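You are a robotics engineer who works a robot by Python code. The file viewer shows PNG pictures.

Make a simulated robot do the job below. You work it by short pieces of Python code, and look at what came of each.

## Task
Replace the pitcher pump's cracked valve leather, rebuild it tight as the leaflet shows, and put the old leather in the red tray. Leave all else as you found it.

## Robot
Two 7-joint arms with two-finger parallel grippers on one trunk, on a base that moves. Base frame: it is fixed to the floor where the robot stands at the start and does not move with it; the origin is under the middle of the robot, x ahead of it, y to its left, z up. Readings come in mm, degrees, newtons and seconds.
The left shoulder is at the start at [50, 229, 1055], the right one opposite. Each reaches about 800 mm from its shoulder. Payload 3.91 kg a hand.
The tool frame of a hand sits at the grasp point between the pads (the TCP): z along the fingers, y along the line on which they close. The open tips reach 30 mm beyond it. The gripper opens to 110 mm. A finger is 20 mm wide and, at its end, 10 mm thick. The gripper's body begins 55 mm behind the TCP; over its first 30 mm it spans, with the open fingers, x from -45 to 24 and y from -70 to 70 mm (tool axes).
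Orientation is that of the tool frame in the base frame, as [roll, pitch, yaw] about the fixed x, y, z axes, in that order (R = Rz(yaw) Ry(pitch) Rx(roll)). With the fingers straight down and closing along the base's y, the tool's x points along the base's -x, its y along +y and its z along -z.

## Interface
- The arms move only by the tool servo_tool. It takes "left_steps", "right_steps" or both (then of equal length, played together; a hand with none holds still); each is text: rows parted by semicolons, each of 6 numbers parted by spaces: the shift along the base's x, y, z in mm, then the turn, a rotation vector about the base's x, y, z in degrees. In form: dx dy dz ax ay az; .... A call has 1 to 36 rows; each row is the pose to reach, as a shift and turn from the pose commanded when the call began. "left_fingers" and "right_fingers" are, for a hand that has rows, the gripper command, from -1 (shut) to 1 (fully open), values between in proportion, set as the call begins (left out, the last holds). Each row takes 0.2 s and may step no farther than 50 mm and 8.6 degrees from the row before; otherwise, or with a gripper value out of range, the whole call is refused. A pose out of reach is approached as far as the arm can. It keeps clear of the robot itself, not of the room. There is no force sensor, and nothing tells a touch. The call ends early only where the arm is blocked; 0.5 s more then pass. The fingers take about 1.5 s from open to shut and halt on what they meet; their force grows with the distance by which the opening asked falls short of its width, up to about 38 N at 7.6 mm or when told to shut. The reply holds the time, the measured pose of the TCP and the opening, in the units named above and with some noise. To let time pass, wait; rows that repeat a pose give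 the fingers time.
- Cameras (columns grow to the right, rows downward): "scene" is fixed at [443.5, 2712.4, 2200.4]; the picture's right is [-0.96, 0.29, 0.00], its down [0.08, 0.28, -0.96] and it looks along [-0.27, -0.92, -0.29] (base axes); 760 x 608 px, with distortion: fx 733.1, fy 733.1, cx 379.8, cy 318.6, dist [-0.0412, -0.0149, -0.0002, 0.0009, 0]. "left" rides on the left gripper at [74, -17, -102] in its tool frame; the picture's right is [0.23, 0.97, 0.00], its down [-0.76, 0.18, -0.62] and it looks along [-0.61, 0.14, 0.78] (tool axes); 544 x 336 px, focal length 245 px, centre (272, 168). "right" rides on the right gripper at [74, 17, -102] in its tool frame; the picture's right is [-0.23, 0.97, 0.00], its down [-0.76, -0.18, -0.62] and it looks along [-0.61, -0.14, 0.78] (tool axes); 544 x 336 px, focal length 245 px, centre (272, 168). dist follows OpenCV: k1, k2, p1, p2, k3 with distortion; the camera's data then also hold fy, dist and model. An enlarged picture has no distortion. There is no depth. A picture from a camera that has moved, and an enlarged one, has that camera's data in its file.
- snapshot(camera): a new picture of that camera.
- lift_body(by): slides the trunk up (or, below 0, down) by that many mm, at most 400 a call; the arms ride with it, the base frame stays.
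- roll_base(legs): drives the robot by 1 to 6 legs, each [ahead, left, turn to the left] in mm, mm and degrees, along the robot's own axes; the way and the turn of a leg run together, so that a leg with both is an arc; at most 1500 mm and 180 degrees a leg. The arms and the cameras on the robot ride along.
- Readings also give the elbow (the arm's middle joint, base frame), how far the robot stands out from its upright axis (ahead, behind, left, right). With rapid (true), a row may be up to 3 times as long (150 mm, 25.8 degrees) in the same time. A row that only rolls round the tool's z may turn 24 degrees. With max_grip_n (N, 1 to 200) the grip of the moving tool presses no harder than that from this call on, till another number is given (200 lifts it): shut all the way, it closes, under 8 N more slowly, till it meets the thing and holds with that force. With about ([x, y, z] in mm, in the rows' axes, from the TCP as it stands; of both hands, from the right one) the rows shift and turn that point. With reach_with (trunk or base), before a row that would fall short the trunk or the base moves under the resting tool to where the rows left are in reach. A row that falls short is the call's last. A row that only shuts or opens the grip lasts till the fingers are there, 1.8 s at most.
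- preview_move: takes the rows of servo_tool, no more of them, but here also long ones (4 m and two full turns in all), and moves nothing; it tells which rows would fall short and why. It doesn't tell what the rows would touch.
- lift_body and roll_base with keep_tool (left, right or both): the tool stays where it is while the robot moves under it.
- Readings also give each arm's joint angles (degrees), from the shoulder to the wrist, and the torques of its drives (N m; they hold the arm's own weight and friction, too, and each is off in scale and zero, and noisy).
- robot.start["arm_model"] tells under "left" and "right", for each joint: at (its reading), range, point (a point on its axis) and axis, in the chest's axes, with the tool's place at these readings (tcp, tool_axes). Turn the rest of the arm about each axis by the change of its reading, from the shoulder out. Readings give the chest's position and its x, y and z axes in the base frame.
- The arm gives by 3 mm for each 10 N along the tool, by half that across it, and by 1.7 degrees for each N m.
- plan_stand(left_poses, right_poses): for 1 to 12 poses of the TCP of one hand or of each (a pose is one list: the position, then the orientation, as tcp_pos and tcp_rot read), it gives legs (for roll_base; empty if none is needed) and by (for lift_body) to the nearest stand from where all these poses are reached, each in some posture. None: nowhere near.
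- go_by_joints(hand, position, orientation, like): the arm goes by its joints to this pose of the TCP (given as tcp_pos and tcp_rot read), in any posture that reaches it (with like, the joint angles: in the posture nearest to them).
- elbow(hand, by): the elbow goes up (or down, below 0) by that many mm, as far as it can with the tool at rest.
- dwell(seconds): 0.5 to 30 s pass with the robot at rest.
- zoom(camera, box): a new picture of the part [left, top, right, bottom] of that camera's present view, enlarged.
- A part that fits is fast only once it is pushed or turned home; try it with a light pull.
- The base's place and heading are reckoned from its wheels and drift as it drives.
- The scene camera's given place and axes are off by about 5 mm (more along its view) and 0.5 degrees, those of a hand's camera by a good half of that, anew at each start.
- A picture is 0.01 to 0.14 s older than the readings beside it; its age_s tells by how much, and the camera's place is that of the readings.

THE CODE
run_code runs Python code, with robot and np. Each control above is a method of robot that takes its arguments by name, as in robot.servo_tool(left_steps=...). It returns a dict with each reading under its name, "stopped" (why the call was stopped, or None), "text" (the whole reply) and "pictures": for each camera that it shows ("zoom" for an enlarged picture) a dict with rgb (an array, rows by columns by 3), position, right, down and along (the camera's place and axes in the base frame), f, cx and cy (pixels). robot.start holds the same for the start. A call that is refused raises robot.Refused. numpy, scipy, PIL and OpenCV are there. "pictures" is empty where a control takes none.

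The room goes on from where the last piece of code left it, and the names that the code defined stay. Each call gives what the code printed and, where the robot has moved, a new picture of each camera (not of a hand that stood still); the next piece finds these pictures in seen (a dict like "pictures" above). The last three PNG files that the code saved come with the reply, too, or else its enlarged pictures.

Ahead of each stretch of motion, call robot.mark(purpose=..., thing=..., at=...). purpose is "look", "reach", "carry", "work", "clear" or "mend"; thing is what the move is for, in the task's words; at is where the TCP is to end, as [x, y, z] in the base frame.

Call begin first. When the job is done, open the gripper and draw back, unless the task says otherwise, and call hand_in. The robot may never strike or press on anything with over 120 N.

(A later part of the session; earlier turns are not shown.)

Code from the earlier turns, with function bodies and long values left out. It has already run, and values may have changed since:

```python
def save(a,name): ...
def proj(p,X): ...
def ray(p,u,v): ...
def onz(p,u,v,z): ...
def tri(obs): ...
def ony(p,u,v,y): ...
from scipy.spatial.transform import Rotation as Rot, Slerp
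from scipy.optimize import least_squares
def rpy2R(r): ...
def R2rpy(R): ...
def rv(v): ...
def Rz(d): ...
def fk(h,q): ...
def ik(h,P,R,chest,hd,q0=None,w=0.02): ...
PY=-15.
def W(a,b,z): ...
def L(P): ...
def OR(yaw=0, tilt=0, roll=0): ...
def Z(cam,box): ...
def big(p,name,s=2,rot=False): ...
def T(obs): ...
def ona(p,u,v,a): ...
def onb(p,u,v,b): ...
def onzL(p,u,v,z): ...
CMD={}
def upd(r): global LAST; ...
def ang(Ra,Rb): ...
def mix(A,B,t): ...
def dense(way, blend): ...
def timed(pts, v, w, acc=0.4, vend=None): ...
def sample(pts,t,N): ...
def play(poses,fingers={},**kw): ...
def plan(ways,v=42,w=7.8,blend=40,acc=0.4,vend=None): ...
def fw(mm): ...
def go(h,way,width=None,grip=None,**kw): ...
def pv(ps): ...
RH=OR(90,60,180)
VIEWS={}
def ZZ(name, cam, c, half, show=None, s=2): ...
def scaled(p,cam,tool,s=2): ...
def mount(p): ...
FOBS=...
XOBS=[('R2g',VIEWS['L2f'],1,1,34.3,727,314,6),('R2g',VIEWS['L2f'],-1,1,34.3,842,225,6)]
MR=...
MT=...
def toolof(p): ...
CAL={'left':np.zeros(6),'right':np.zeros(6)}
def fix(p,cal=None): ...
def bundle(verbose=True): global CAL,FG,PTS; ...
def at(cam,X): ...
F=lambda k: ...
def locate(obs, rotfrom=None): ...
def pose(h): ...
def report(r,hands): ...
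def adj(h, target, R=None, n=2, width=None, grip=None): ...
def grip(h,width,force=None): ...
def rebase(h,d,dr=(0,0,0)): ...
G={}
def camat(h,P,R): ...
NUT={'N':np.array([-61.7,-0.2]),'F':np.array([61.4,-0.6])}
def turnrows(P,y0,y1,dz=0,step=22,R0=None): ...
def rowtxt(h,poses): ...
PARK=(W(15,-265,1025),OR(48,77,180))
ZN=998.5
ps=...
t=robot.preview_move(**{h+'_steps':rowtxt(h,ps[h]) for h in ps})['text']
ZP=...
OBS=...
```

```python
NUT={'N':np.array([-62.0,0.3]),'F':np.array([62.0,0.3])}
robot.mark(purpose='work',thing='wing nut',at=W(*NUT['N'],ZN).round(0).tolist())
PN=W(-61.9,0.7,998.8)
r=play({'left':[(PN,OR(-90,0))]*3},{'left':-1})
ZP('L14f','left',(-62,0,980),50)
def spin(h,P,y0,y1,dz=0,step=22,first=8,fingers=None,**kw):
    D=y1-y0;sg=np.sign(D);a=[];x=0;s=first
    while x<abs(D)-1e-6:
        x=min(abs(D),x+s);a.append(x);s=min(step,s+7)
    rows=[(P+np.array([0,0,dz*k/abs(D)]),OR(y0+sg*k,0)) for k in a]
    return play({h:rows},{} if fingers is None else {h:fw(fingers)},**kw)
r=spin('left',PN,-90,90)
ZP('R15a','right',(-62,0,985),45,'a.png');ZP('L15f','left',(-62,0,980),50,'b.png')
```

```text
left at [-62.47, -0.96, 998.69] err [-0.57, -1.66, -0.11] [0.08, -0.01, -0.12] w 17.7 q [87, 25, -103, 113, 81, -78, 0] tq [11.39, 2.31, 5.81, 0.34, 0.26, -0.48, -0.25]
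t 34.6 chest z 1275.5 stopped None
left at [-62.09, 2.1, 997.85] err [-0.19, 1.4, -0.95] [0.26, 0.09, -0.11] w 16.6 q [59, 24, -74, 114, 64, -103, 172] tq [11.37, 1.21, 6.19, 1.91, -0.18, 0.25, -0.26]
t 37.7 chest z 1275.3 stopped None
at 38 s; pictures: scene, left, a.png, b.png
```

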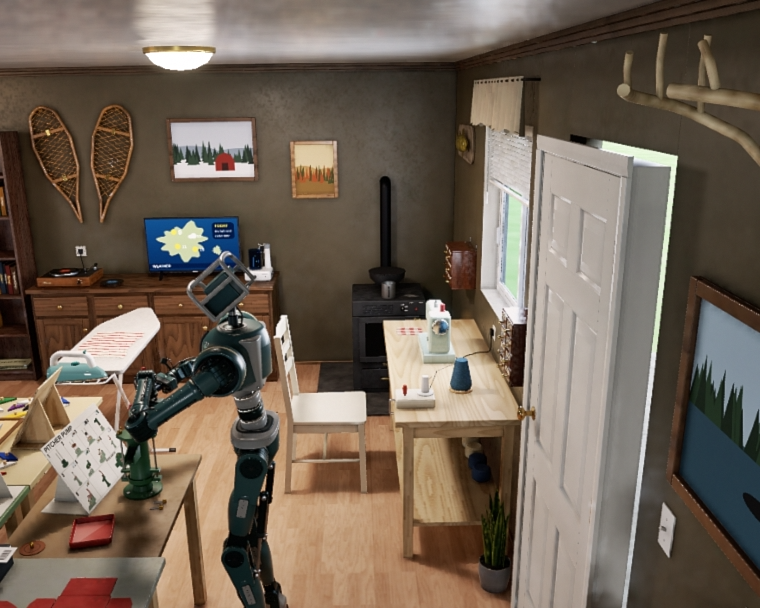

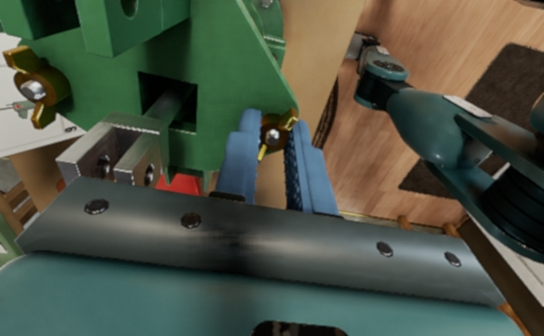

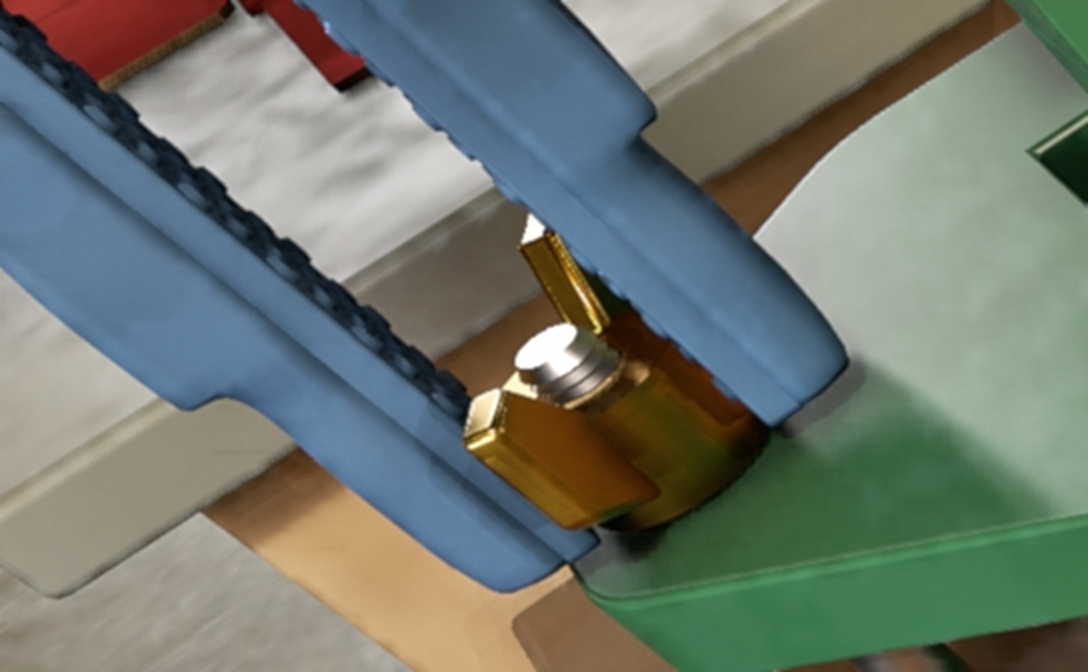

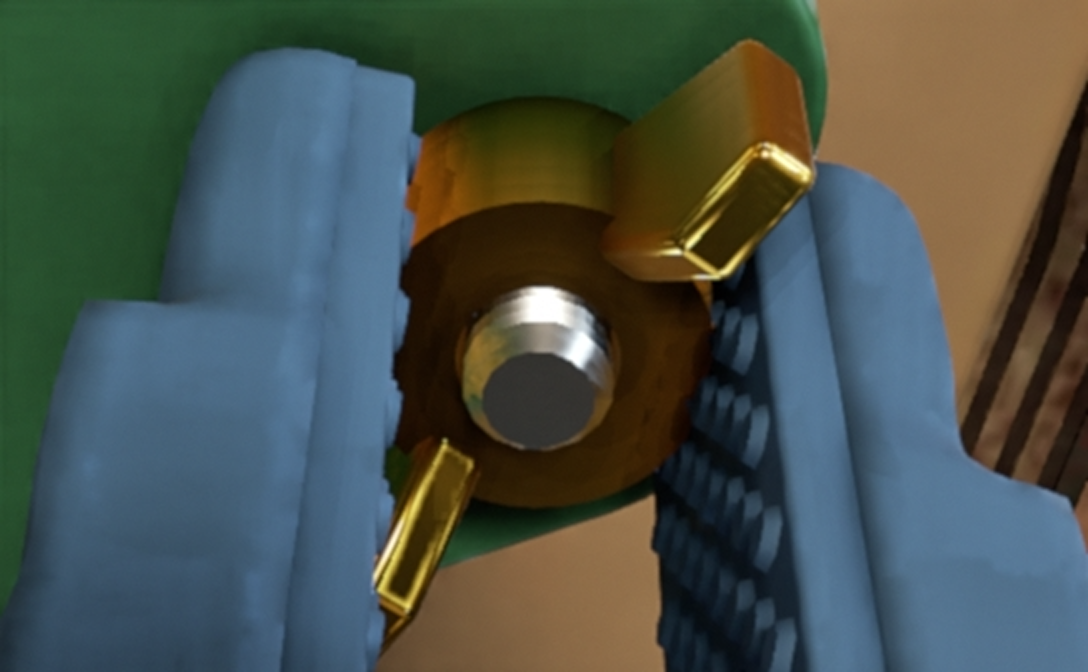

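```python
def hubz(view,rod_uv,edge_uvs,rad=9.0,zrod=983.5):
    p=F(view);c=onz(p,*rod_uv,zrod)
    s=least_squares(lambda x:[np.linalg.norm(onz(p,u,v,x[0])[:2]-c[:2])-x[1] for u,v in edge_uvs],[978,rad])
    return np.round(s.x,2).tolist(),np.round(s.fun,2).tolist(),L(c)
print(hubz('L13f',(538,356),[(525,148),(545,461),(358,303),(717,305)]))
print(hubz('L15f',(540,401),[(530,202),(550,507),(712,320),(430,236),(660,466)]))
p=F('L15f');print(onzL(p,788,163,987),onzL(p,700,265,987),onzL(p,393,605,987))
save(np.vstack([VIEWS['L14f']['rgb'],VIEWS['L15f']['rgb']]),'a.png')
```

```text
([978.98, 9.56], [0.03, 0.03, 0.02, -0.07], array([-62.3,   0.3, 983.5]))
([979.59, 9.36], [0.05, 0.05, -0.04, -0.02, -0.04], array([-62.2,   1.6, 983.5]))
[-70.  -16.2 987. ] [-67.5 -10.  987. ] [-57.   13.7 987. ]
at 38 s; pictures: a.png
```

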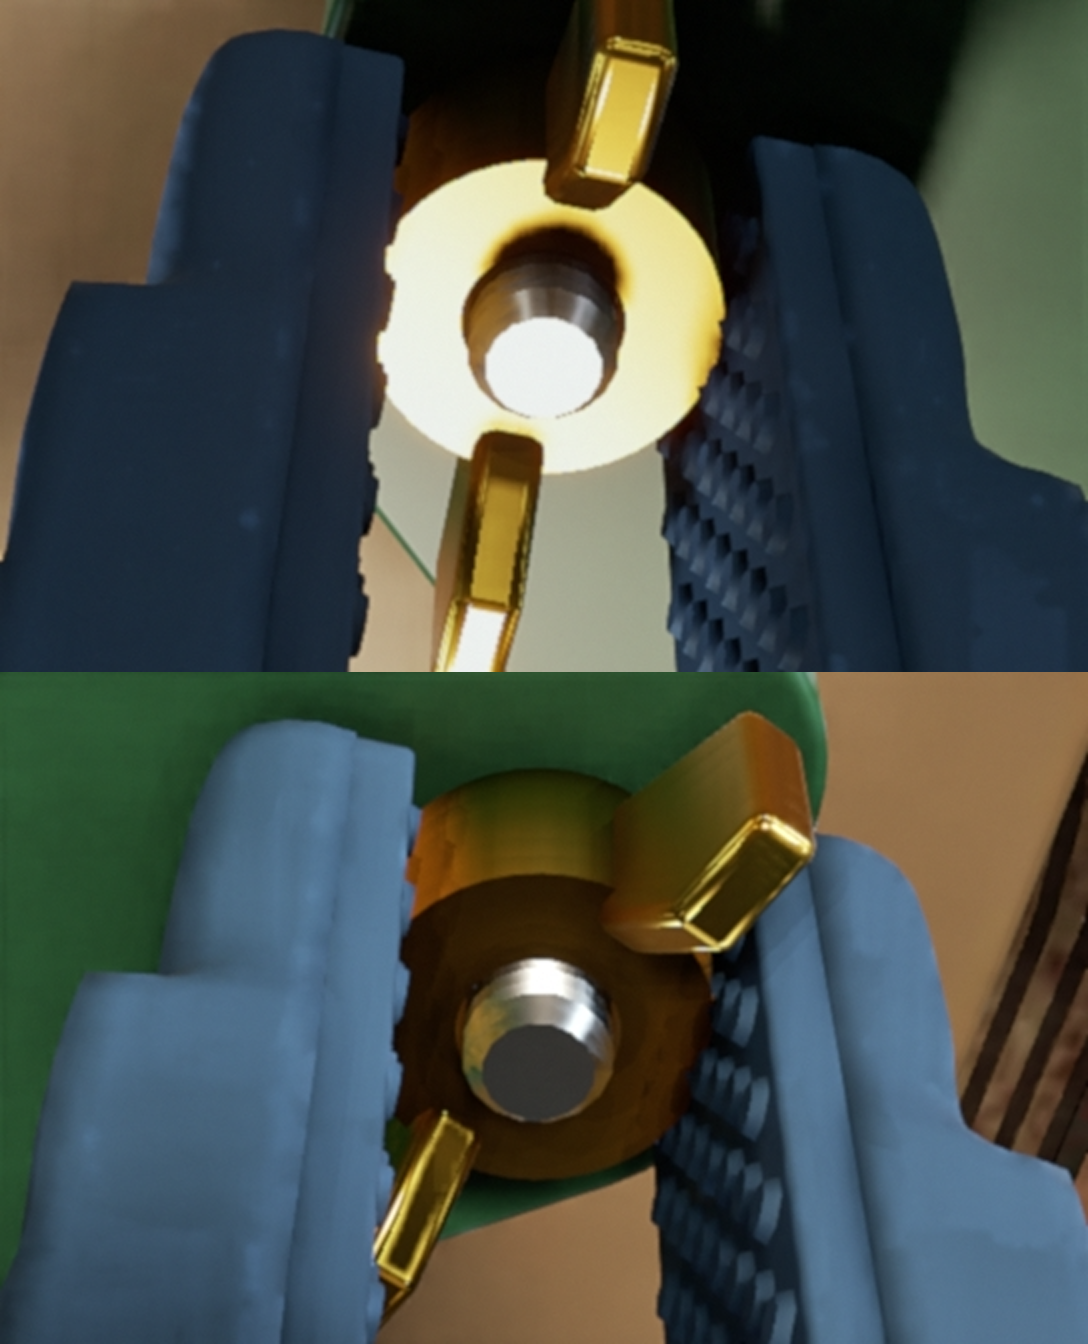

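```python
r=grip('left',48)
ZP('L16f','left',(-62,0,980),50,'b.png');ZP('L16g','left',(62,0,980),40,'c.png')
print(proj(F('L16f'),PTS['rodN']),proj(F('L16g'),PTS['rodF']))
PN=W(-62,0.3,999.8)
r=spin('left',PN,90,-203.5,first=16,step=23.5)
ZP('L17f','left',(-62,0,980),62,'a.png');print(proj(F('L17f'),PTS['rodN']))
```

```text
left at [-61.85, 1.94, 997.74] err [0.05, 1.24, -1.06] [0.25, 0.09, -0.1] w 47.8 q [59, 24, -74, 114, 64, -103, 172] tq [10.86, 1.14, 6.02, 1.99, 0.06, -0.02, -0.25]
t 38.4 chest z 1275.4 stopped None
[[547.3 375.6]] [[355.  380.5]]
left at [-64.38, 1.12, 997.63] err [-2.38, 0.82, -2.17] [0.3, 0.13, -0.4] w 47.8 q [82, 25, -99, 113, 78, -82, -114] tq [11.98, 0.78, 6.41, 0.04, 0.14, -0.09, -0.22]
t 41.5 chest z 1278.8 stopped None
[[536.4 367. ]]
at 41 s; pictures: scene, left, b.png, c.png, a.png
```

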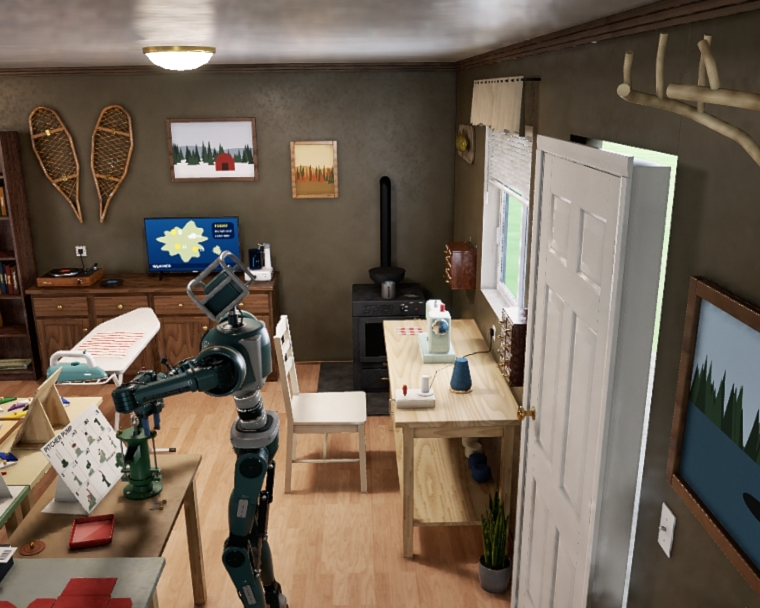

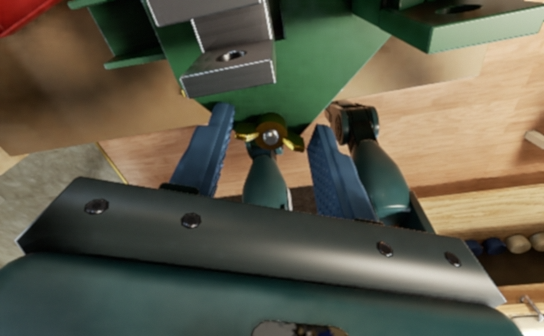

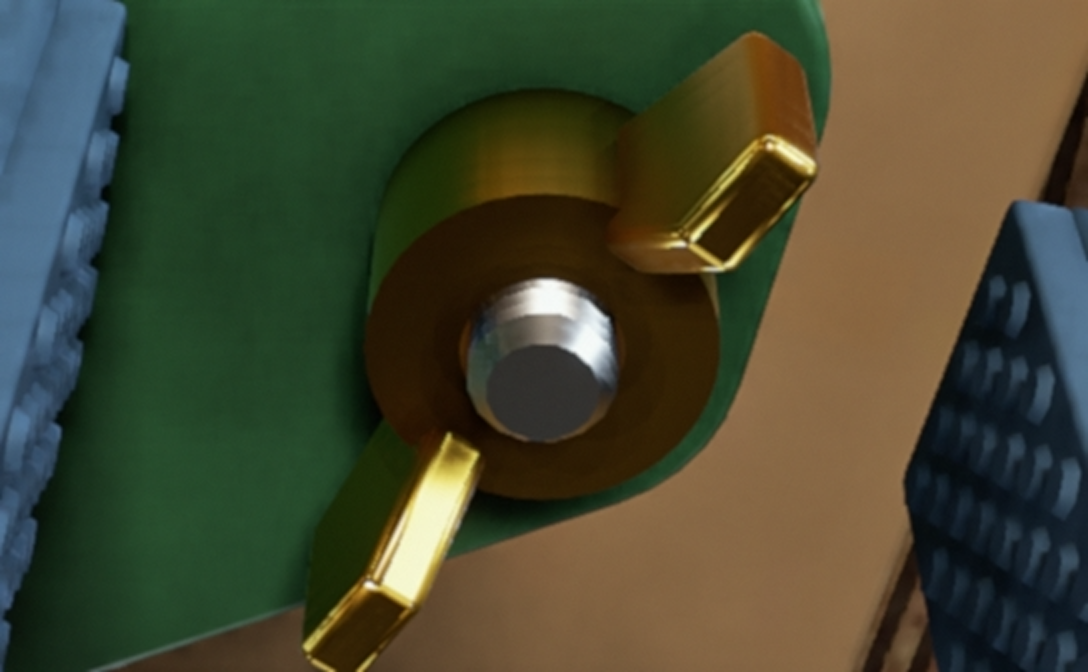

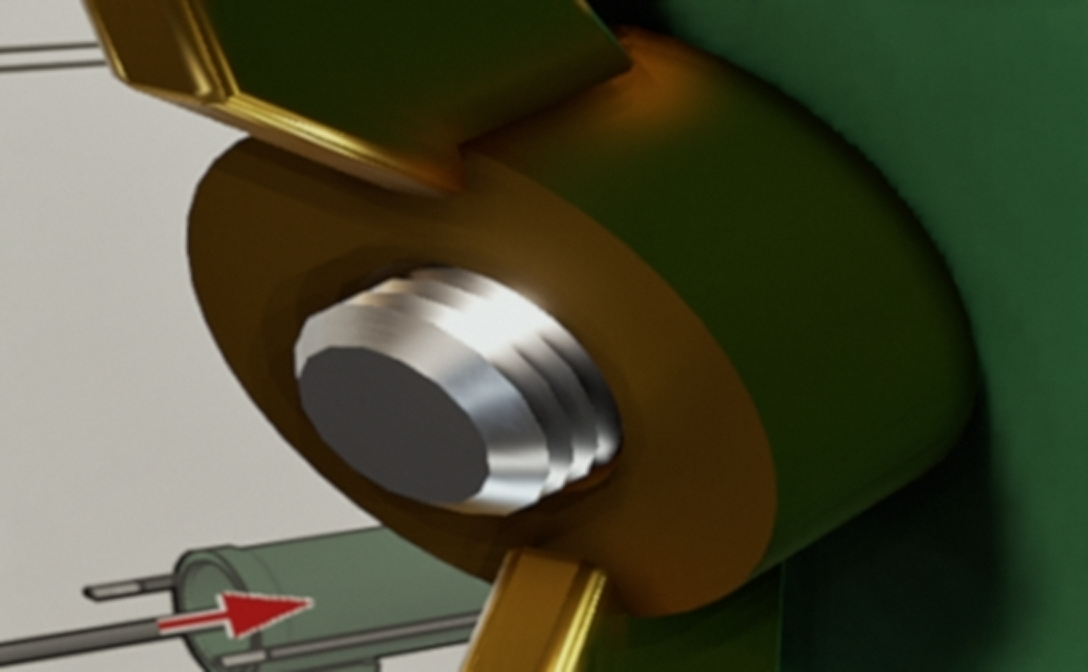

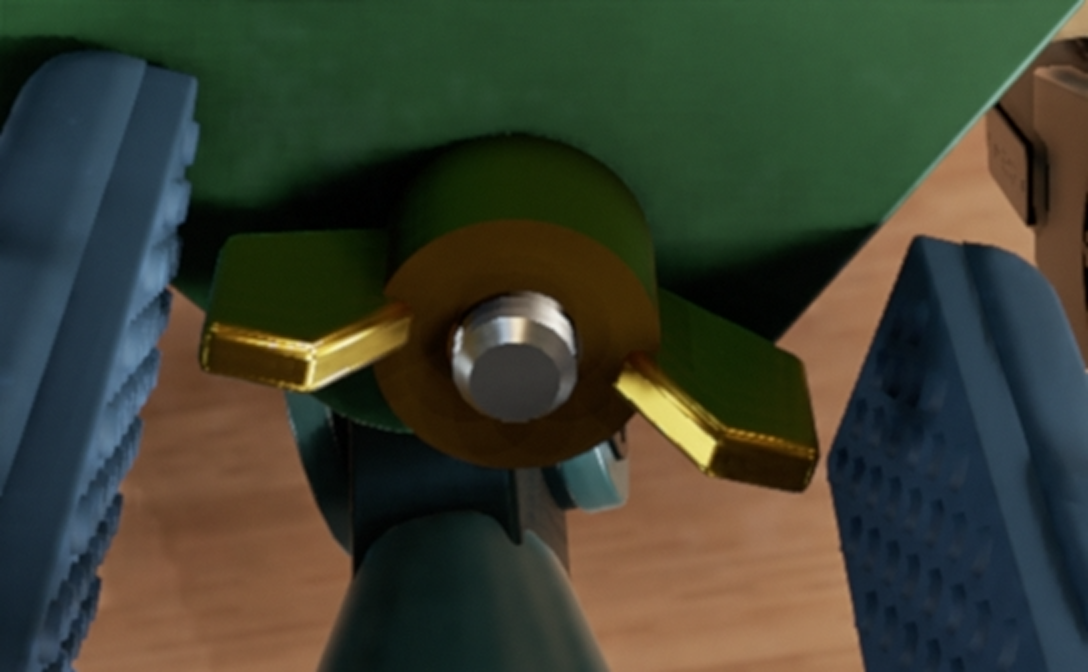

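```python
def mountstats():
    out={}
    for h in ('left','right'):
        seenk=set();ts=[];Rs=[]
        for k,p in VIEWS.items():
            if p['cam']!=h: continue
            key=tuple(p['tool'][0])
            if key in seenk: continue
            seenk.add(key)
            Rc=Rot.from_matrix(np.c_[p['right'],p['down'],p['along']]).as_matrix();Rt=Rc@MR[h].T
            ts.append(Rt.T@(p['position']-p['tool'][0]));Rs.append(p['tool'][1].T@Rc)
        ts=np.array(ts);Rm=Rot.from_matrix(Rs).mean()
        print(h,len(ts),np.round(ts.mean(0),2).tolist(),np.round(ts.std(0),2).tolist(),np.round(Rm.as_euler('xyz',degrees=True),3).tolist(),'old',np.round(MT[h],2).tolist())
        out[h]=(ts.mean(0),Rm.as_matrix())
    return out
ms=mountstats()
for k in ('L13f','L16f','L17f'): print(k,np.round(mount(VIEWS[k])[0],2))
```

```text
left 17 [73.3, -16.84, -103.41] [0.87, 0.77, 1.12] [-38.542, 0.021, 76.869] old [74.59, -16.82, -103.51]
right 11 [73.5, 18.28, -103.42] [0.44, 0.74, 0.44] [-38.537, -0.032, 103.136] old [73.6, 17.55, -103.35]
L13f [  74.1  -17.  -105.9]
L16f [  72.4  -17.  -103.8]
L17f [  73.7  -19.  -103.7]
at 41 s; pictures: none, as the robot has not moved
```

```python
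MT={'left':np.array([73.5,-17.15,-103.4]),'right':np.array([73.5,17.15,-103.4])}
MR={'left':rpy2R([-38.54,0,76.87]),'right':rpy2R([-38.54,0,103.13])}
OBS+=[('L16f','rodN',543,393),('L16g','rodF',395,425),('L17f','rodN',515,381)]
bundle()
rebase('left',(-0.8,0.2,-1.1))
report(r,['left','right'])
```

```text
cal [-1.33, 0.58, 1.75, 0.28, -0.19, -0.1, -1.31, 0.67, -1.09, -0.02, -0.28, 0.48, 9.71, 0.9, 28.62]
sd [0.27, 0.25, 0.43, 0.07, 0.08, 0.11, 0.38, 0.2, 0.38, 0.05, 0.1, 0.07, 0.14, 0.11, 0.49] rms 0.9714576621651502
  off ('R2a', 'rodN') [-2.  -0.4]
  off ('R2a', 'rodF') [-2.2 -0.6]
  off ('R2a', 'bear_no+') [-1.6  1.5]
  off ('R1a', 'pin1') [-0.3 -1.7]
  off ('L1b', 'rodF') [3.5 0.3]
  off ('L1a', 'stud') [-3.   0.7]
  off ('L1a', 'ring') [-1.6  1.8]
  off ('L3g', 'rodN') [ 2.8 -0.2]
  off ('L3f', 'pin1') [0.9 1.5]
  off ('L3f', 'slot++') [1.4 1.6]
  off ('L13g', 'rodF') [-4.8 -0.4]
  off ('R13b', 'rodF') [-3.4 -0.3]
  off ('R13b', 'clev_ni+') [ 1.6 -0.3]
  off ('L16g', 'rodF') [-1.9 -0.8]
  off ('L17f', 'rodN') [ 1.8 -1.3]
  off ('ZL', -1, -1) [-0.9 -2.4]
  off ('R2g', 1, 1) [-2.9 -0.2]
  off ('R2g', -1, 1) [-2.7  0.2]
bear_fo- [  11.5  -70.5 1037.4]
bear_ni- [  -5.7  -70.8 1037.4]
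bear_no+ [ -11.3  -47.4 1037.6]
bear_no- [ -11.2  -70.8 1037.6]
clev_fi- [   5.7  -10.9 1037.8]
clev_fo- [  11.4  -10.4 1037.4]
clev_ni+ [  -5.8   12.9 1037.8]
clev_ni- [  -6.   -10.9 1037.8]
pin1 [ -22.9    1.2 1025.5]
pin1tip [  26.1    2.4 1024.6]
pin2 [ -22.7  -58.8 1025.2]
ring [274.7 382.9 726.1]
rodF [ 61.2   1.3 982.7]
rodN [-62.3   0.7 982.7]
slot++ [ 16.   17.  965.9]
slot-+ [-16.2  17.2 965.9]
slot-- [-16.2 -15.4 966.2]
stud [273.7 381.3 747.6]
left at [-63.46, 0.37, 997.69] err [-0.66, -0.13, -1.01] [0.33, 0.09, -0.36] w 47.8 q [82, 25, -99, 113, 78, -82, -114] tq [11.98, 0.78, 6.41, 0.04, 0.14, -0.09, -0.22]
right at [16.04, -266.15, 1023.93] err [1.04, -1.15, -1.07] [0.05, 0.22, -0.16] w 9.6 q [6, 70, -37, 116, -14, 10, -111] tq [7.35, 7.31, 6.95, 4.75, 0.34, 0.4, -0.14]
t 41.5 chest z 1278.8 stopped None
at 41 s; pictures: none, as the robot has not moved
```

```python
def stkey(v): p=VIEWS[v];return (p['cam'],)+tuple(np.round(p['position'],1))
def shifted(p,d,P):
    Rx=rv(d[3:]);q=dict(p);q['position']=P+d[:3]+Rx@(p['position']-P)
    for k in ('right','down','along'): q[k]=Rx@p[k]
    return q
def bundle(verbose=True,sp=0.5,sr=0.06):
    global CAL,PTS,FG,STN
    names=sorted({o[1] for o in OBS});X0=np.array([PTS[m] if m in PTS else tri([(VIEWS[v],u,w) for v,n,u,w in OBS if n==m])[0] for m in names])
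    used=sorted({o[0] for o in OBS}|{o[0] for o in FOBS}|{o[0] for o in XOBS})
    st=sorted({stkey(o[0]) for o in OBS}|{stkey(o[0]) for o in XOBS});n3=3*len(names)
    TO={k:toolof(VIEWS[k]) for k in used};SK={k:stkey(k) for k in used}
    def f(x,det=False):
        cal={'left':x[:6],'right':x[6:12]};hx,dy,zt=x[12:15];X=dict(zip(names,x[15:15+n3].reshape(-1,3)));D=dict(zip(st,x[15+n3:].reshape(-1,6)))
        F0={}
        for k in used:
            h=VIEWS[k]['cam'];c=cal[h];P,R=TO[k];Rc=R@rv(c[3:])@MR[h];q=dict(VIEWS[k]);q.update(position=P+R@(MT[h]+c[:3]),right=Rc[:,0],down=Rc[:,1],along=Rc[:,2]);F0[k]=q
        F_={k:shifted(F0[k],D[SK[k]],TO[k][0]) if SK[k] in D else F0[k] for k in used};res=[];lab=[]
        for v,n,u,w in OBS:
            p=F_[v];d=np.linalg.norm(X[n]-p['position']);sg=np.hypot(2,0.18*p['f']/d);res+=list((proj(p,X[n])[0]-[u,w])/sg);lab.append((v,n))
        for v,h,sx,sy,wd,u,w,sg in FOBS:
            P,R=TO[v];res+=list((proj(F0[v],P+R@[sx*hx,sy*(wd/2+dy),zt])[0]-[u,w])/sg);lab.append((v,sx,sy))
        for v,pt,sx,sy,wd,u,w,sg in XOBS:
            P,R=TO['L2f'];P=P+D[SK['L2f']][:3];res+=list((proj(F_[v],P+R@[sx*hx,sy*(wd/2+dy),zt])[0]-[u,w])/sg);lab.append((v,sx,sy))
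        if det: return lab,np.array(res).reshape(-1,2)
        for h in cal: res+=list(cal[h][:3]/2.0)+list(cal[h][3:]/0.3)
        res+=[(hx-10)/1,(dy-.5)/.7,(zt-30)/1]
        for k in st: res+=list(D[k][:3]/sp)+list(D[k][3:]/sr)
        return np.array(res)
    s=least_squares(f,np.r_[CAL['left'],CAL['right'],FG,X0.ravel(),np.zeros(6*len(st))],loss='soft_l1',max_nfev=15)
    CAL={'left':s.x[:6],'right':s.x[6:12]};FG=s.x[12:15];PTS=dict(zip(names,s.x[15:15+n3].reshape(-1,3)));STN=dict(zip(st,s.x[15+n3:].reshape(-1,6)))
    sd=np.sqrt(np.diag(np.linalg.inv(s.jac.T@s.jac)))
    print('cal',np.round(s.x[:15],2).tolist());print('sd',np.round(sd[:15],2).tolist(),'rms',np.sqrt(np.mean(s.fun**2)))
    lab,res=f(s.x,True)
    for l,e in zip(lab,res):
        if np.abs(e).max()>1.8: print('  off',l,e)
    for k in st: print([v for v in used if SK[v]==k][0],np.round(Rz(PY).T@STN[k][:3],2).tolist(),np.round(STN[k][3:],2).tolist())
    if verbose:
        for n in names: print(n,L(PTS[n]))
bundle()
```

```text
cal [-0.9, 0.13, 1.61, 0.14, -0.2, -0.15, -1.23, 0.47, -0.79, -0.01, -0.25, 0.28, 9.78, 0.98, 29.08]
sd [0.43, 0.34, 0.67, 0.09, 0.15, 0.13, 0.42, 0.28, 0.73, 0.09, 0.11, 0.11, 0.14, 0.13, 0.6] rms 0.543092592623289
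  off ('R1a', 'pin1') [-0.3 -1.8]
  off ('ZL', -1, -1) [-0.6 -2.1]
L2a [0.36, 0.14, -0.49] [0.01, 0.04, 0.05]
L3f [-0.3, 0.77, 0.39] [0.01, -0.01, 0.0]
L16f [0.18, -0.26, 0.52] [-0.0, -0.01, 0.0]
L13f [-0.33, -0.38, -0.56] [0.01, 0.02, -0.02]
L17f [0.11, -0.32, -0.09] [-0.0, -0.0, -0.0]
L1a [0.75, 0.32, -0.19] [0.0, -0.05, -0.01]
R1a [0.23, 0.23, 0.36] [0.02, -0.02, 0.01]
R13a [-0.13, 0.34, 0.21] [0.01, -0.02, 0.01]
R3a [-0.33, -0.18, -0.13] [-0.01, 0.02, 0.02]
R2a [-0.45, -0.3, -0.03] [-0.0, 0.0, -0.0]
bear_fo- [  11.3  -70.2 1037.3]
bear_ni- [  -5.8  -70.4 1037.3]
bear_no+ [ -11.5  -47.1 1037.4]
bear_no- [ -11.3  -70.4 1037.4]
clev_fi- [   5.3  -10.5 1037.6]
clev_fo- [  11.    -9.9 1037.2]
clev_ni+ [  -6.4   13.1 1037.7]
clev_ni- [  -6.2  -10.4 1037.6]
pin1 [ -23.2    1.7 1025.3]
pin1tip [  25.7    3.1 1024.1]
pin2 [ -22.8  -58.4 1024.9]
ring [275.2 385.7 725.2]
rodF [ 62.    1.4 982.4]
rodN [-62.4   0.9 982.3]
slot++ [ 15.8  17.7 965.4]
slot-+ [-16.4  17.7 965.4]
slot-- [-16.6 -15.  965.9]
stud [274.6 384.6 746.3]
at 41 s; pictures: none, as the robot has not moved
```

```python
for k in ('pin1','pin1_down','pin2','pin2_down'): G[k]=(G[k][0]+G[k][1]@[1.09,0.33,-0.11],G[k][1])
for k in ('handle','handle_up'): G[k]=(G[k][0]+G[k][1]@[0.1,0.4,0.05],G[k][1])
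NUT={'N':np.array([-62.3,0.9]),'F':np.array([62.0,1.3])}
def spinrows(P,y0,y1,dz=0,step=23,first=10,pull=0):
    D=y1-y0;sg=np.sign(D);a=[];x=0;s=first
    while x<abs(D)-1e-6:
        x=min(abs(D),x+s);a.append(x);s=min(step,s+7)
    n=len(a)
    return [(P+np.array([0,0,dz*k/abs(D)+pull*max(0,(i-(n-5))/4)]),OR(y0+sg*k,0)) for i,k in enumerate(a)]
PN=W(-61.9,0.9,999.6)
r=play({'left':[(PN,OR(-203.5,0))]*2},{'left':-1})
ZP('L18f','left',(-62,0,980),62)
r=play({'left':spinrows(PN,-203.5,75,dz=1.1,pull=3)})
ZP('R19a','right',(-62,0,985),45,'a.png');ZP('L19f','left',(-62,0,980),62,'b.png')
```

```text
left at [-62.8, -0.19, 998.69] err [-0.9, -1.09, -0.91] [0.26, 0.18, -0.17] w 38.7 q [82, 26, -98, 113, 79, -82, -114] tq [12.88, 1.29, 7.49, 0.31, -0.13, -0.07, -0.23]
t 42.8 chest z 1278.8 stopped None
left at [-63.54, 0.85, 999.2] err [-1.64, -0.05, -4.5] [-0.07, -0.01, 0.19] w 38.7 q [61, 25, -76, 114, 66, -101, 159] tq [15.73, 0.3, 10.66, 2.79, -0.39, -0.27, -0.18]
t 45.9 chest z 1277.0 stopped None
at 46 s; pictures: scene, left, a.png, b.png
```

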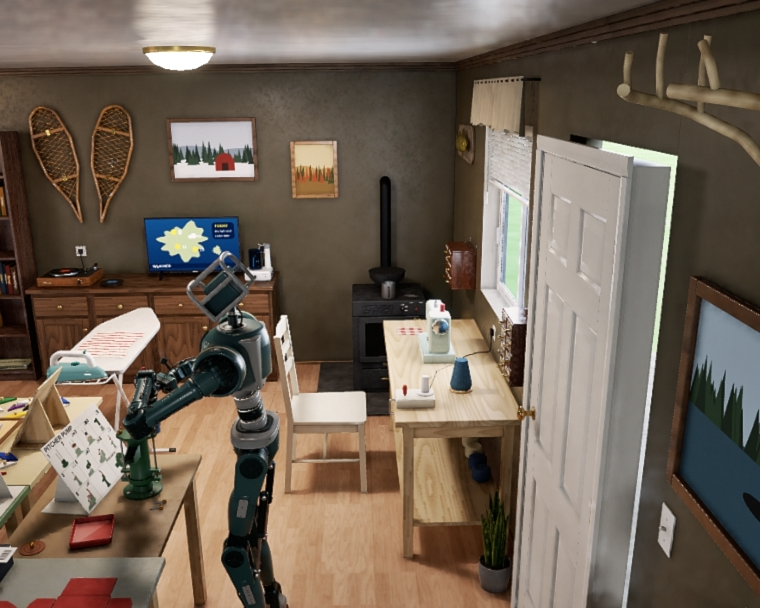

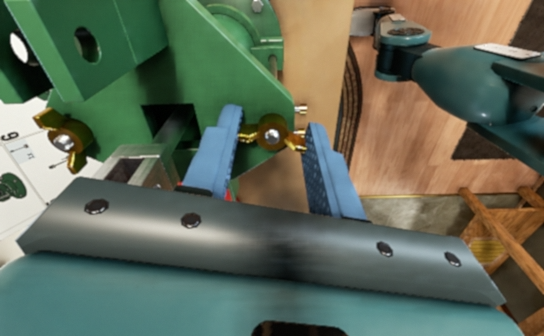

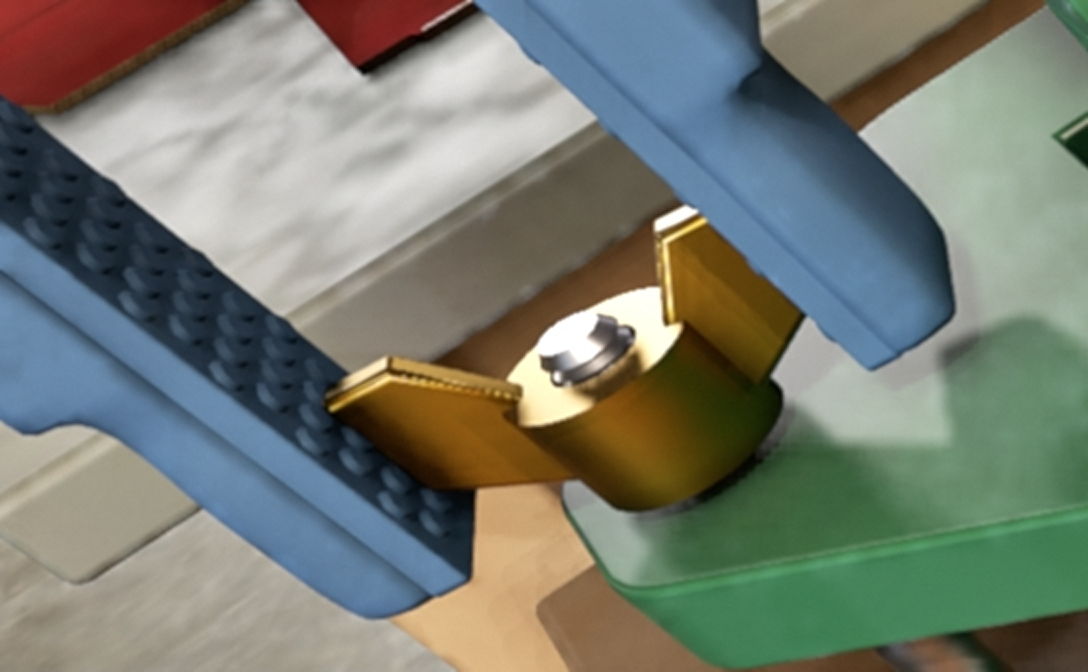

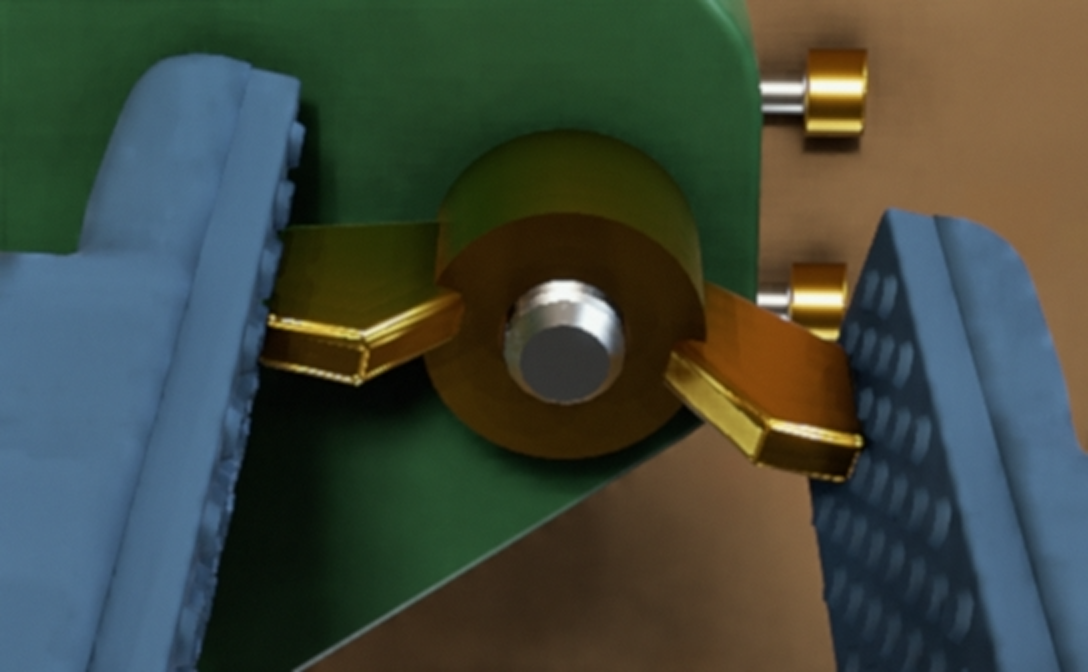

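```python
print(hubz('L19f',(564,363),[(565,213),(567,459),(706,335),(424,345)],zrod=982.4))
def relax_open(P,y,w=48):
    return [(P,OR(y,0))]
def cycle(nm,z,y_from,y0,y1,pull=3,dz=0.95,force=None):
    P=W(*NUT[nm],z)
    # open, wind back
    r=play({'left':[CMD['left']]+spinrows(P,y_from,y0,first=16,step=23.8)},{'left':fw(48)})
    r=grip('left',0)
    z0=pose('left')[0][2];w0=r['left_width']
    r=play({'left':spinrows(P,y0,y1,dz=dz,pull=pull)})
    z1=pose('left')[0][2];print('width',w0,r['left_width'],'rise',round(z1-z0,2))
    return z1-z0
rise=cycle('N',1000.5,75,-195,75)
ZP('R20a','right',(-62,0,985),45,'a.png');ZP('L20f','left',(-62,0,980),62,'b.png')
```

```text
([979.69, 9.38], [0.05, 0.06, -0.01, -0.1], array([-63.4,   0.6, 982.4]))
Traceback (most recent call last):
  File "code45", line 13, in <module>
    rise=cycle('N',1000.5,75,-195,75)
  File "code45", line 7, in cycle
    r=play({'left':[CMD['left']]+spinrows(P,y_from,y0,first=16,step=23.8)},{'left':fw(48)})
  File "code12", line 58, in play
    r=robot.servo_tool(**args,**kw)
Refused: row 2 steps farther than a row can; nothing moved
at 46 s; pictures: scene
```

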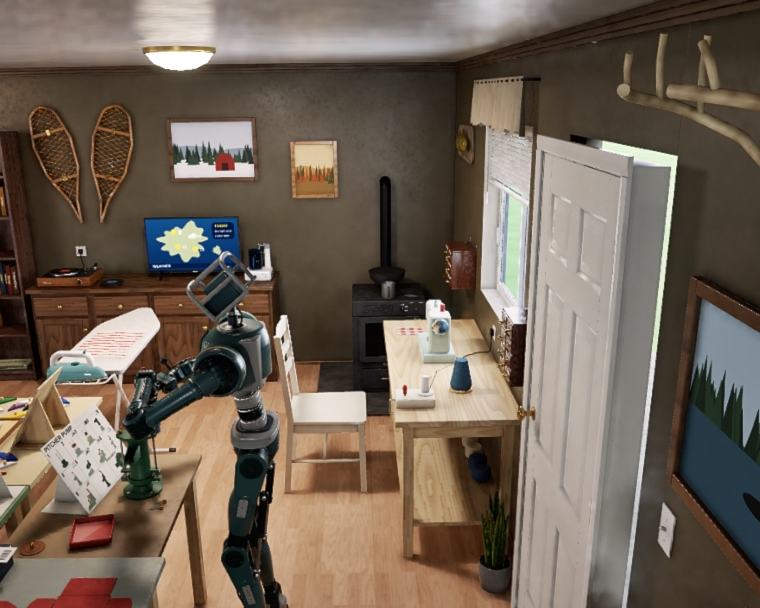

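```python
def cycle(nm,z,y_from,y0,y1,pull=3,dz=1.1,off=(0.3,0)):
    P=W(*(NUT[nm]+off),z)
    r=play({'left':[(P,OR(y_from,0))]*2+spinrows(P,y_from,y0,first=12,step=23.8)},{'left':fw(48)})
    r=grip('left',0)
    z0=pose('left')[0][2];w0=r['left_width']
    r=play({'left':spinrows(P,y0,y1,dz=dz,pull=pull)})
    z1=pose('left')[0][2];print('width',w0,r['left_width'],'rise',round(z1-z0,2))
    return z1-z0
rise=cycle('N',1000.5,75,-195,75)
ZP('R20a','right',(-62,0,985),45,'a.png');ZP('L20f','left',(-62,0,980),62,'b.png')
```

```text
left at [-62.71, 0.3, 1001.14] err [-0.71, -0.6, 0.64] [-0.05, 0.03, -0.07] w 47.7 q [82, 26, -98, 114, 79, -82, -106] tq [11.35, 1.5, 6.81, 0.79, -0.06, 0.05, -0.28]
t 49.4 chest z 1276.5 stopped None
left at [-62.33, 0.74, 1001.28] err [-0.33, -0.16, 0.78] [-0.0, 0.06, -0.1] w 17.7 q [82, 26, -98, 114, 79, -82, -106] tq [11.94, 1.62, 6.73, 0.34, -0.03, -0.18, -0.24]
t 50.1 chest z 1276.5 stopped None
left at [-63.3, 0.37, 1001.35] err [-1.3, -0.53, -3.25] [0.12, 0.16, 0.09] w 17.7 q [62, 25, -76, 114, 67, -101, 159] tq [15.06, 0.53, 9.94, 2.59, -0.4, -0.2, -0.18]
t 53.2 chest z 1276.2 stopped None
width 17.7 17.7 rise 0.06
at 53 s; pictures: scene, left, a.png, b.png
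```

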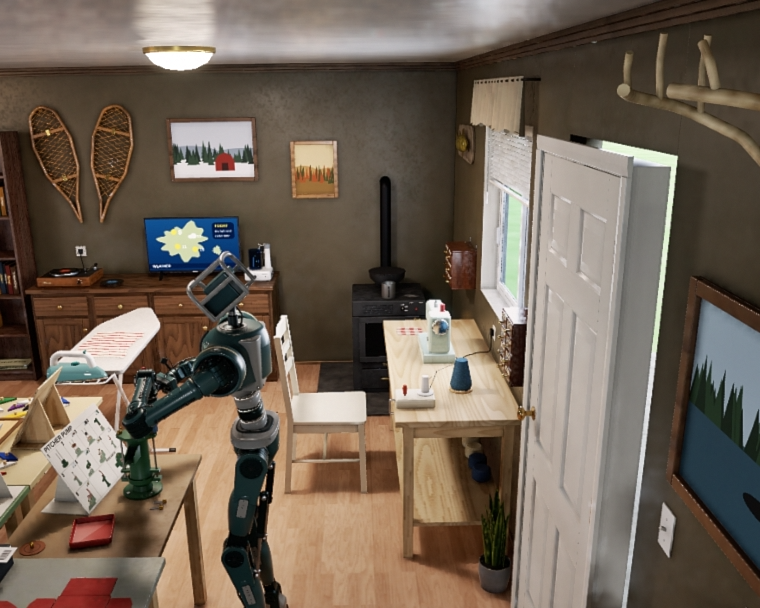

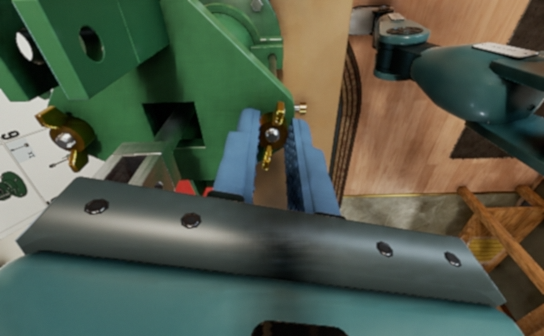

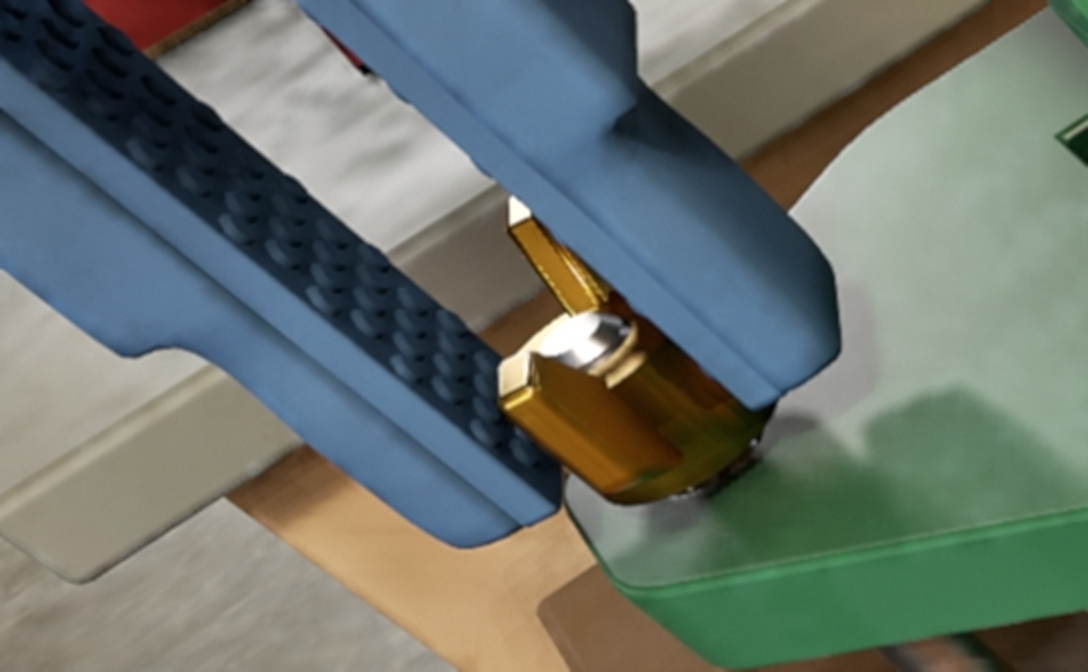

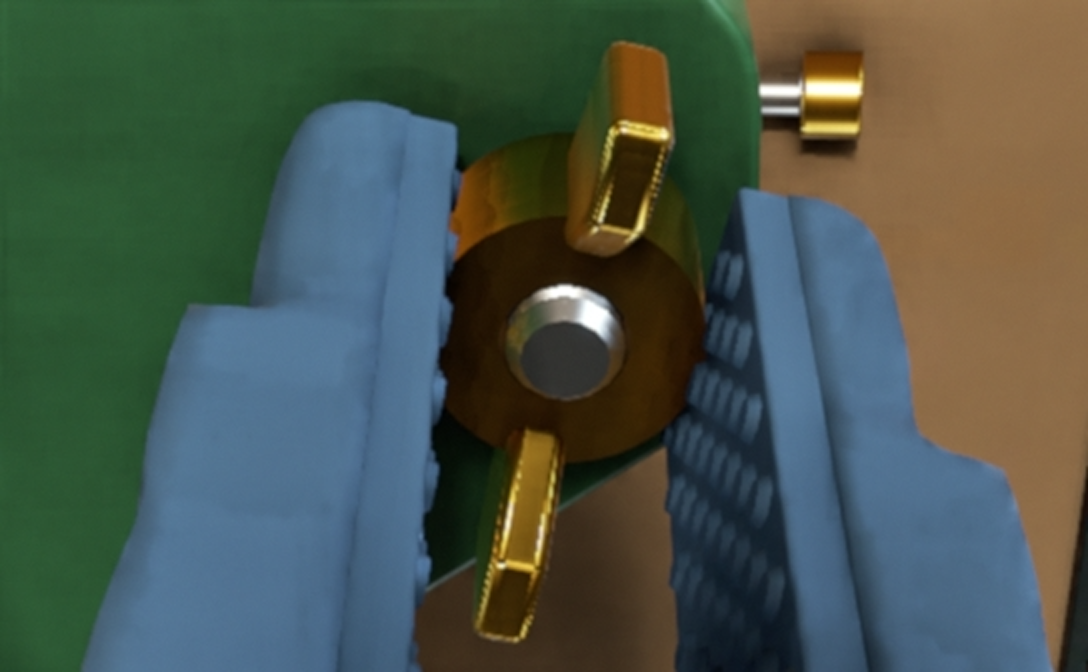

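```python
rise=cycle('N',1001.5,75,-195,75,off=(0.6,0.2))
ZP('R21a','right',(-62,0,985),45,'a.png');ZP('L21f','left',(-62,0,982),62,'b.png')
```

```text
left at [-62.41, 1.93, 1002.78] err [-0.71, 0.83, 1.28] [0.34, 0.13, -0.04] w 48.0 q [82, 26, -98, 114, 79, -83, -106] tq [12.17, 1.16, 6.55, 0.5, 0.14, -0.13, -0.22]
t 56.4 chest z 1276.1 stopped None
left at [-62.29, 1.57, 1002.89] err [-0.59, 0.47, 1.39] [0.36, 0.13, -0.12] w 38.9 q [82, 26, -98, 114, 79, -83, -106] tq [10.56, 1.06, 5.86, -0.18, -0.27, 0.15, -0.31]
t 57.8 chest z 1276.7 stopped None
left at [-62.53, 0.76, 1002.88] err [-0.83, -0.34, -2.72] [-0.03, -0.31, -0.06] w 38.9 q [61, 25, -76, 114, 66, -101, 159] tq [12.61, 2.16, 7.84, 1.73, -0.05, -0.36, -0.25]
t 60.8 chest z 1277.9 stopped None
width 38.9 38.9 rise -0.01
at 61 s; pictures: scene, left, a.png, b.png
```

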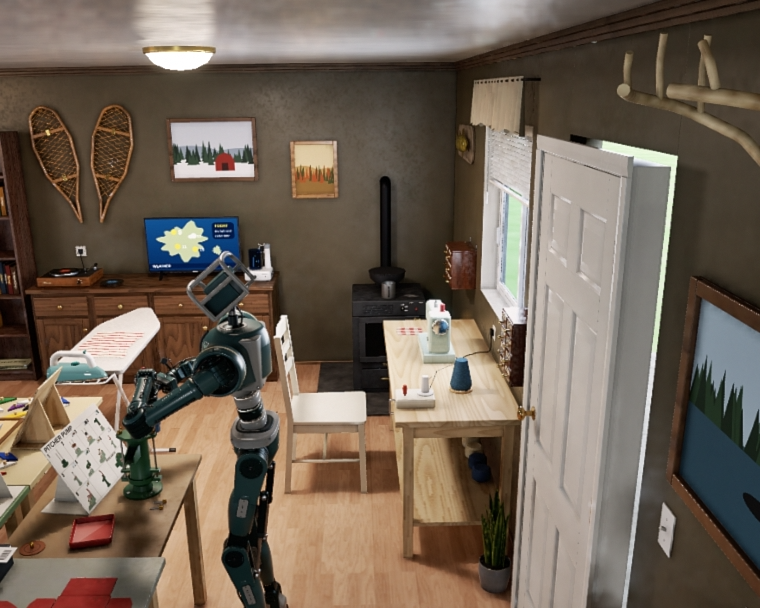

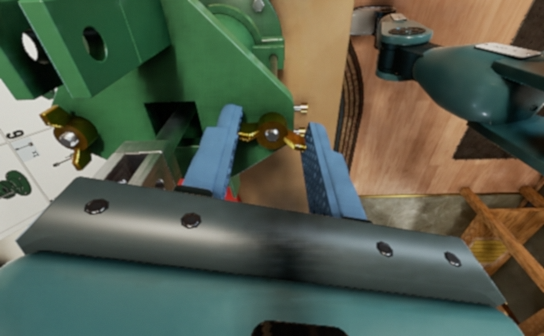

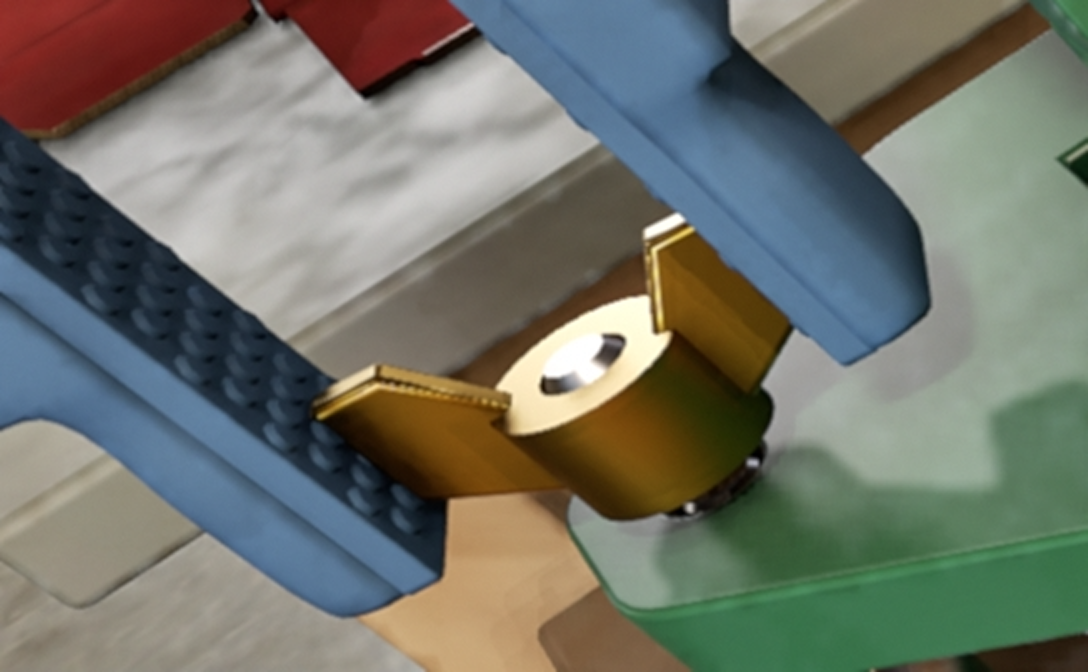

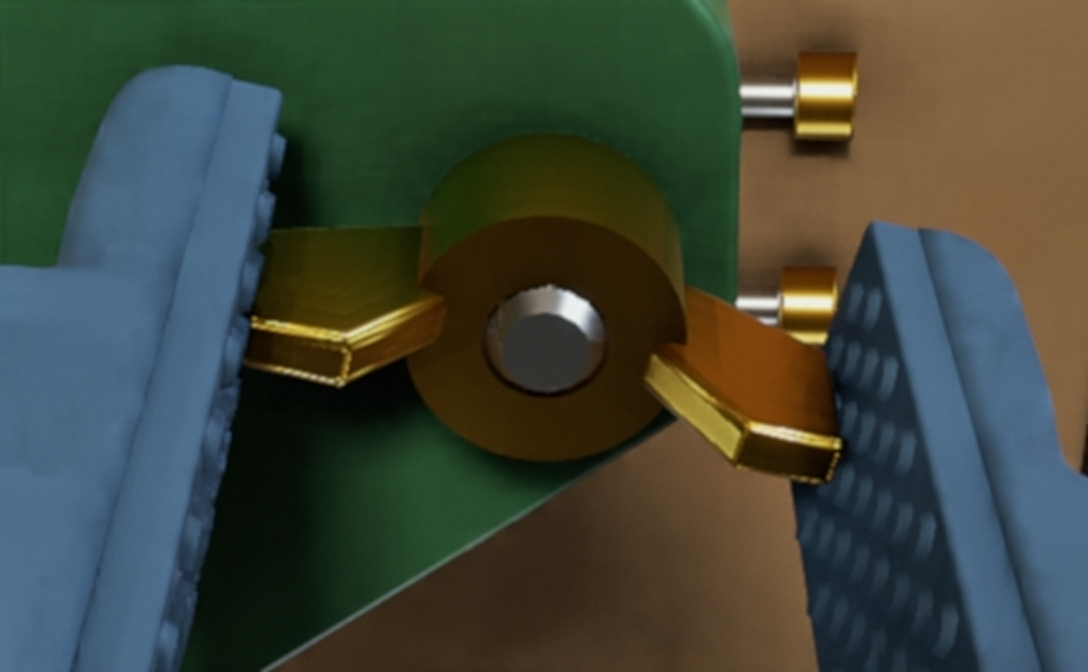

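```python
print(hubz('L21f',(547,352),[(548,216),(548,462),(686,335),(408,345)],zrod=982.4))
rise=cycle('N',1001.8,75,-195,75,off=(0.6,0),pull=4.5)
ZP('R22a','right',(-62,0,985),45,'a.png');ZP('L22f','left',(-62,0,982),62,'b.png')
```

```text
([981.41, 9.37], [0.12, 0.11, -0.12, -0.1], array([-62.3,   0.9, 982.4]))
left at [-62.56, 0.78, 1002.27] err [-0.86, -0.12, 0.47] [0.28, 0.12, 0.01] w 47.9 q [83, 26, -98, 114, 80, -82, -106] tq [11.82, 1.28, 6.57, -0.21, 0.06, -0.02, -0.27]
t 64.1 chest z 1275.1 stopped None
left at [-63.02, 0.84, 1002.51] err [-1.32, -0.06, 0.71] [0.31, 0.15, -0.0] w 17.7 q [83, 26, -98, 114, 80, -83, -105] tq [12.59, 1.03, 7.29, 0.53, -0.1, 0.04, -0.2]
t 65.5 chest z 1275.1 stopped None
left at [-62.74, 1.47, 1003.36] err [-1.04, 0.57, -4.04] [-0.1, 0.15, 0.07] w 17.7 q [63, 25, -77, 114, 68, -100, 159] tq [16.65, 0.23, 11.43, 2.79, -0.46, -0.2, -0.16]
t 68.5 chest z 1274.9 stopped None
width 17.7 17.7 rise 0.85
at 69 s; pictures: scene, left, a.png, b.png
```

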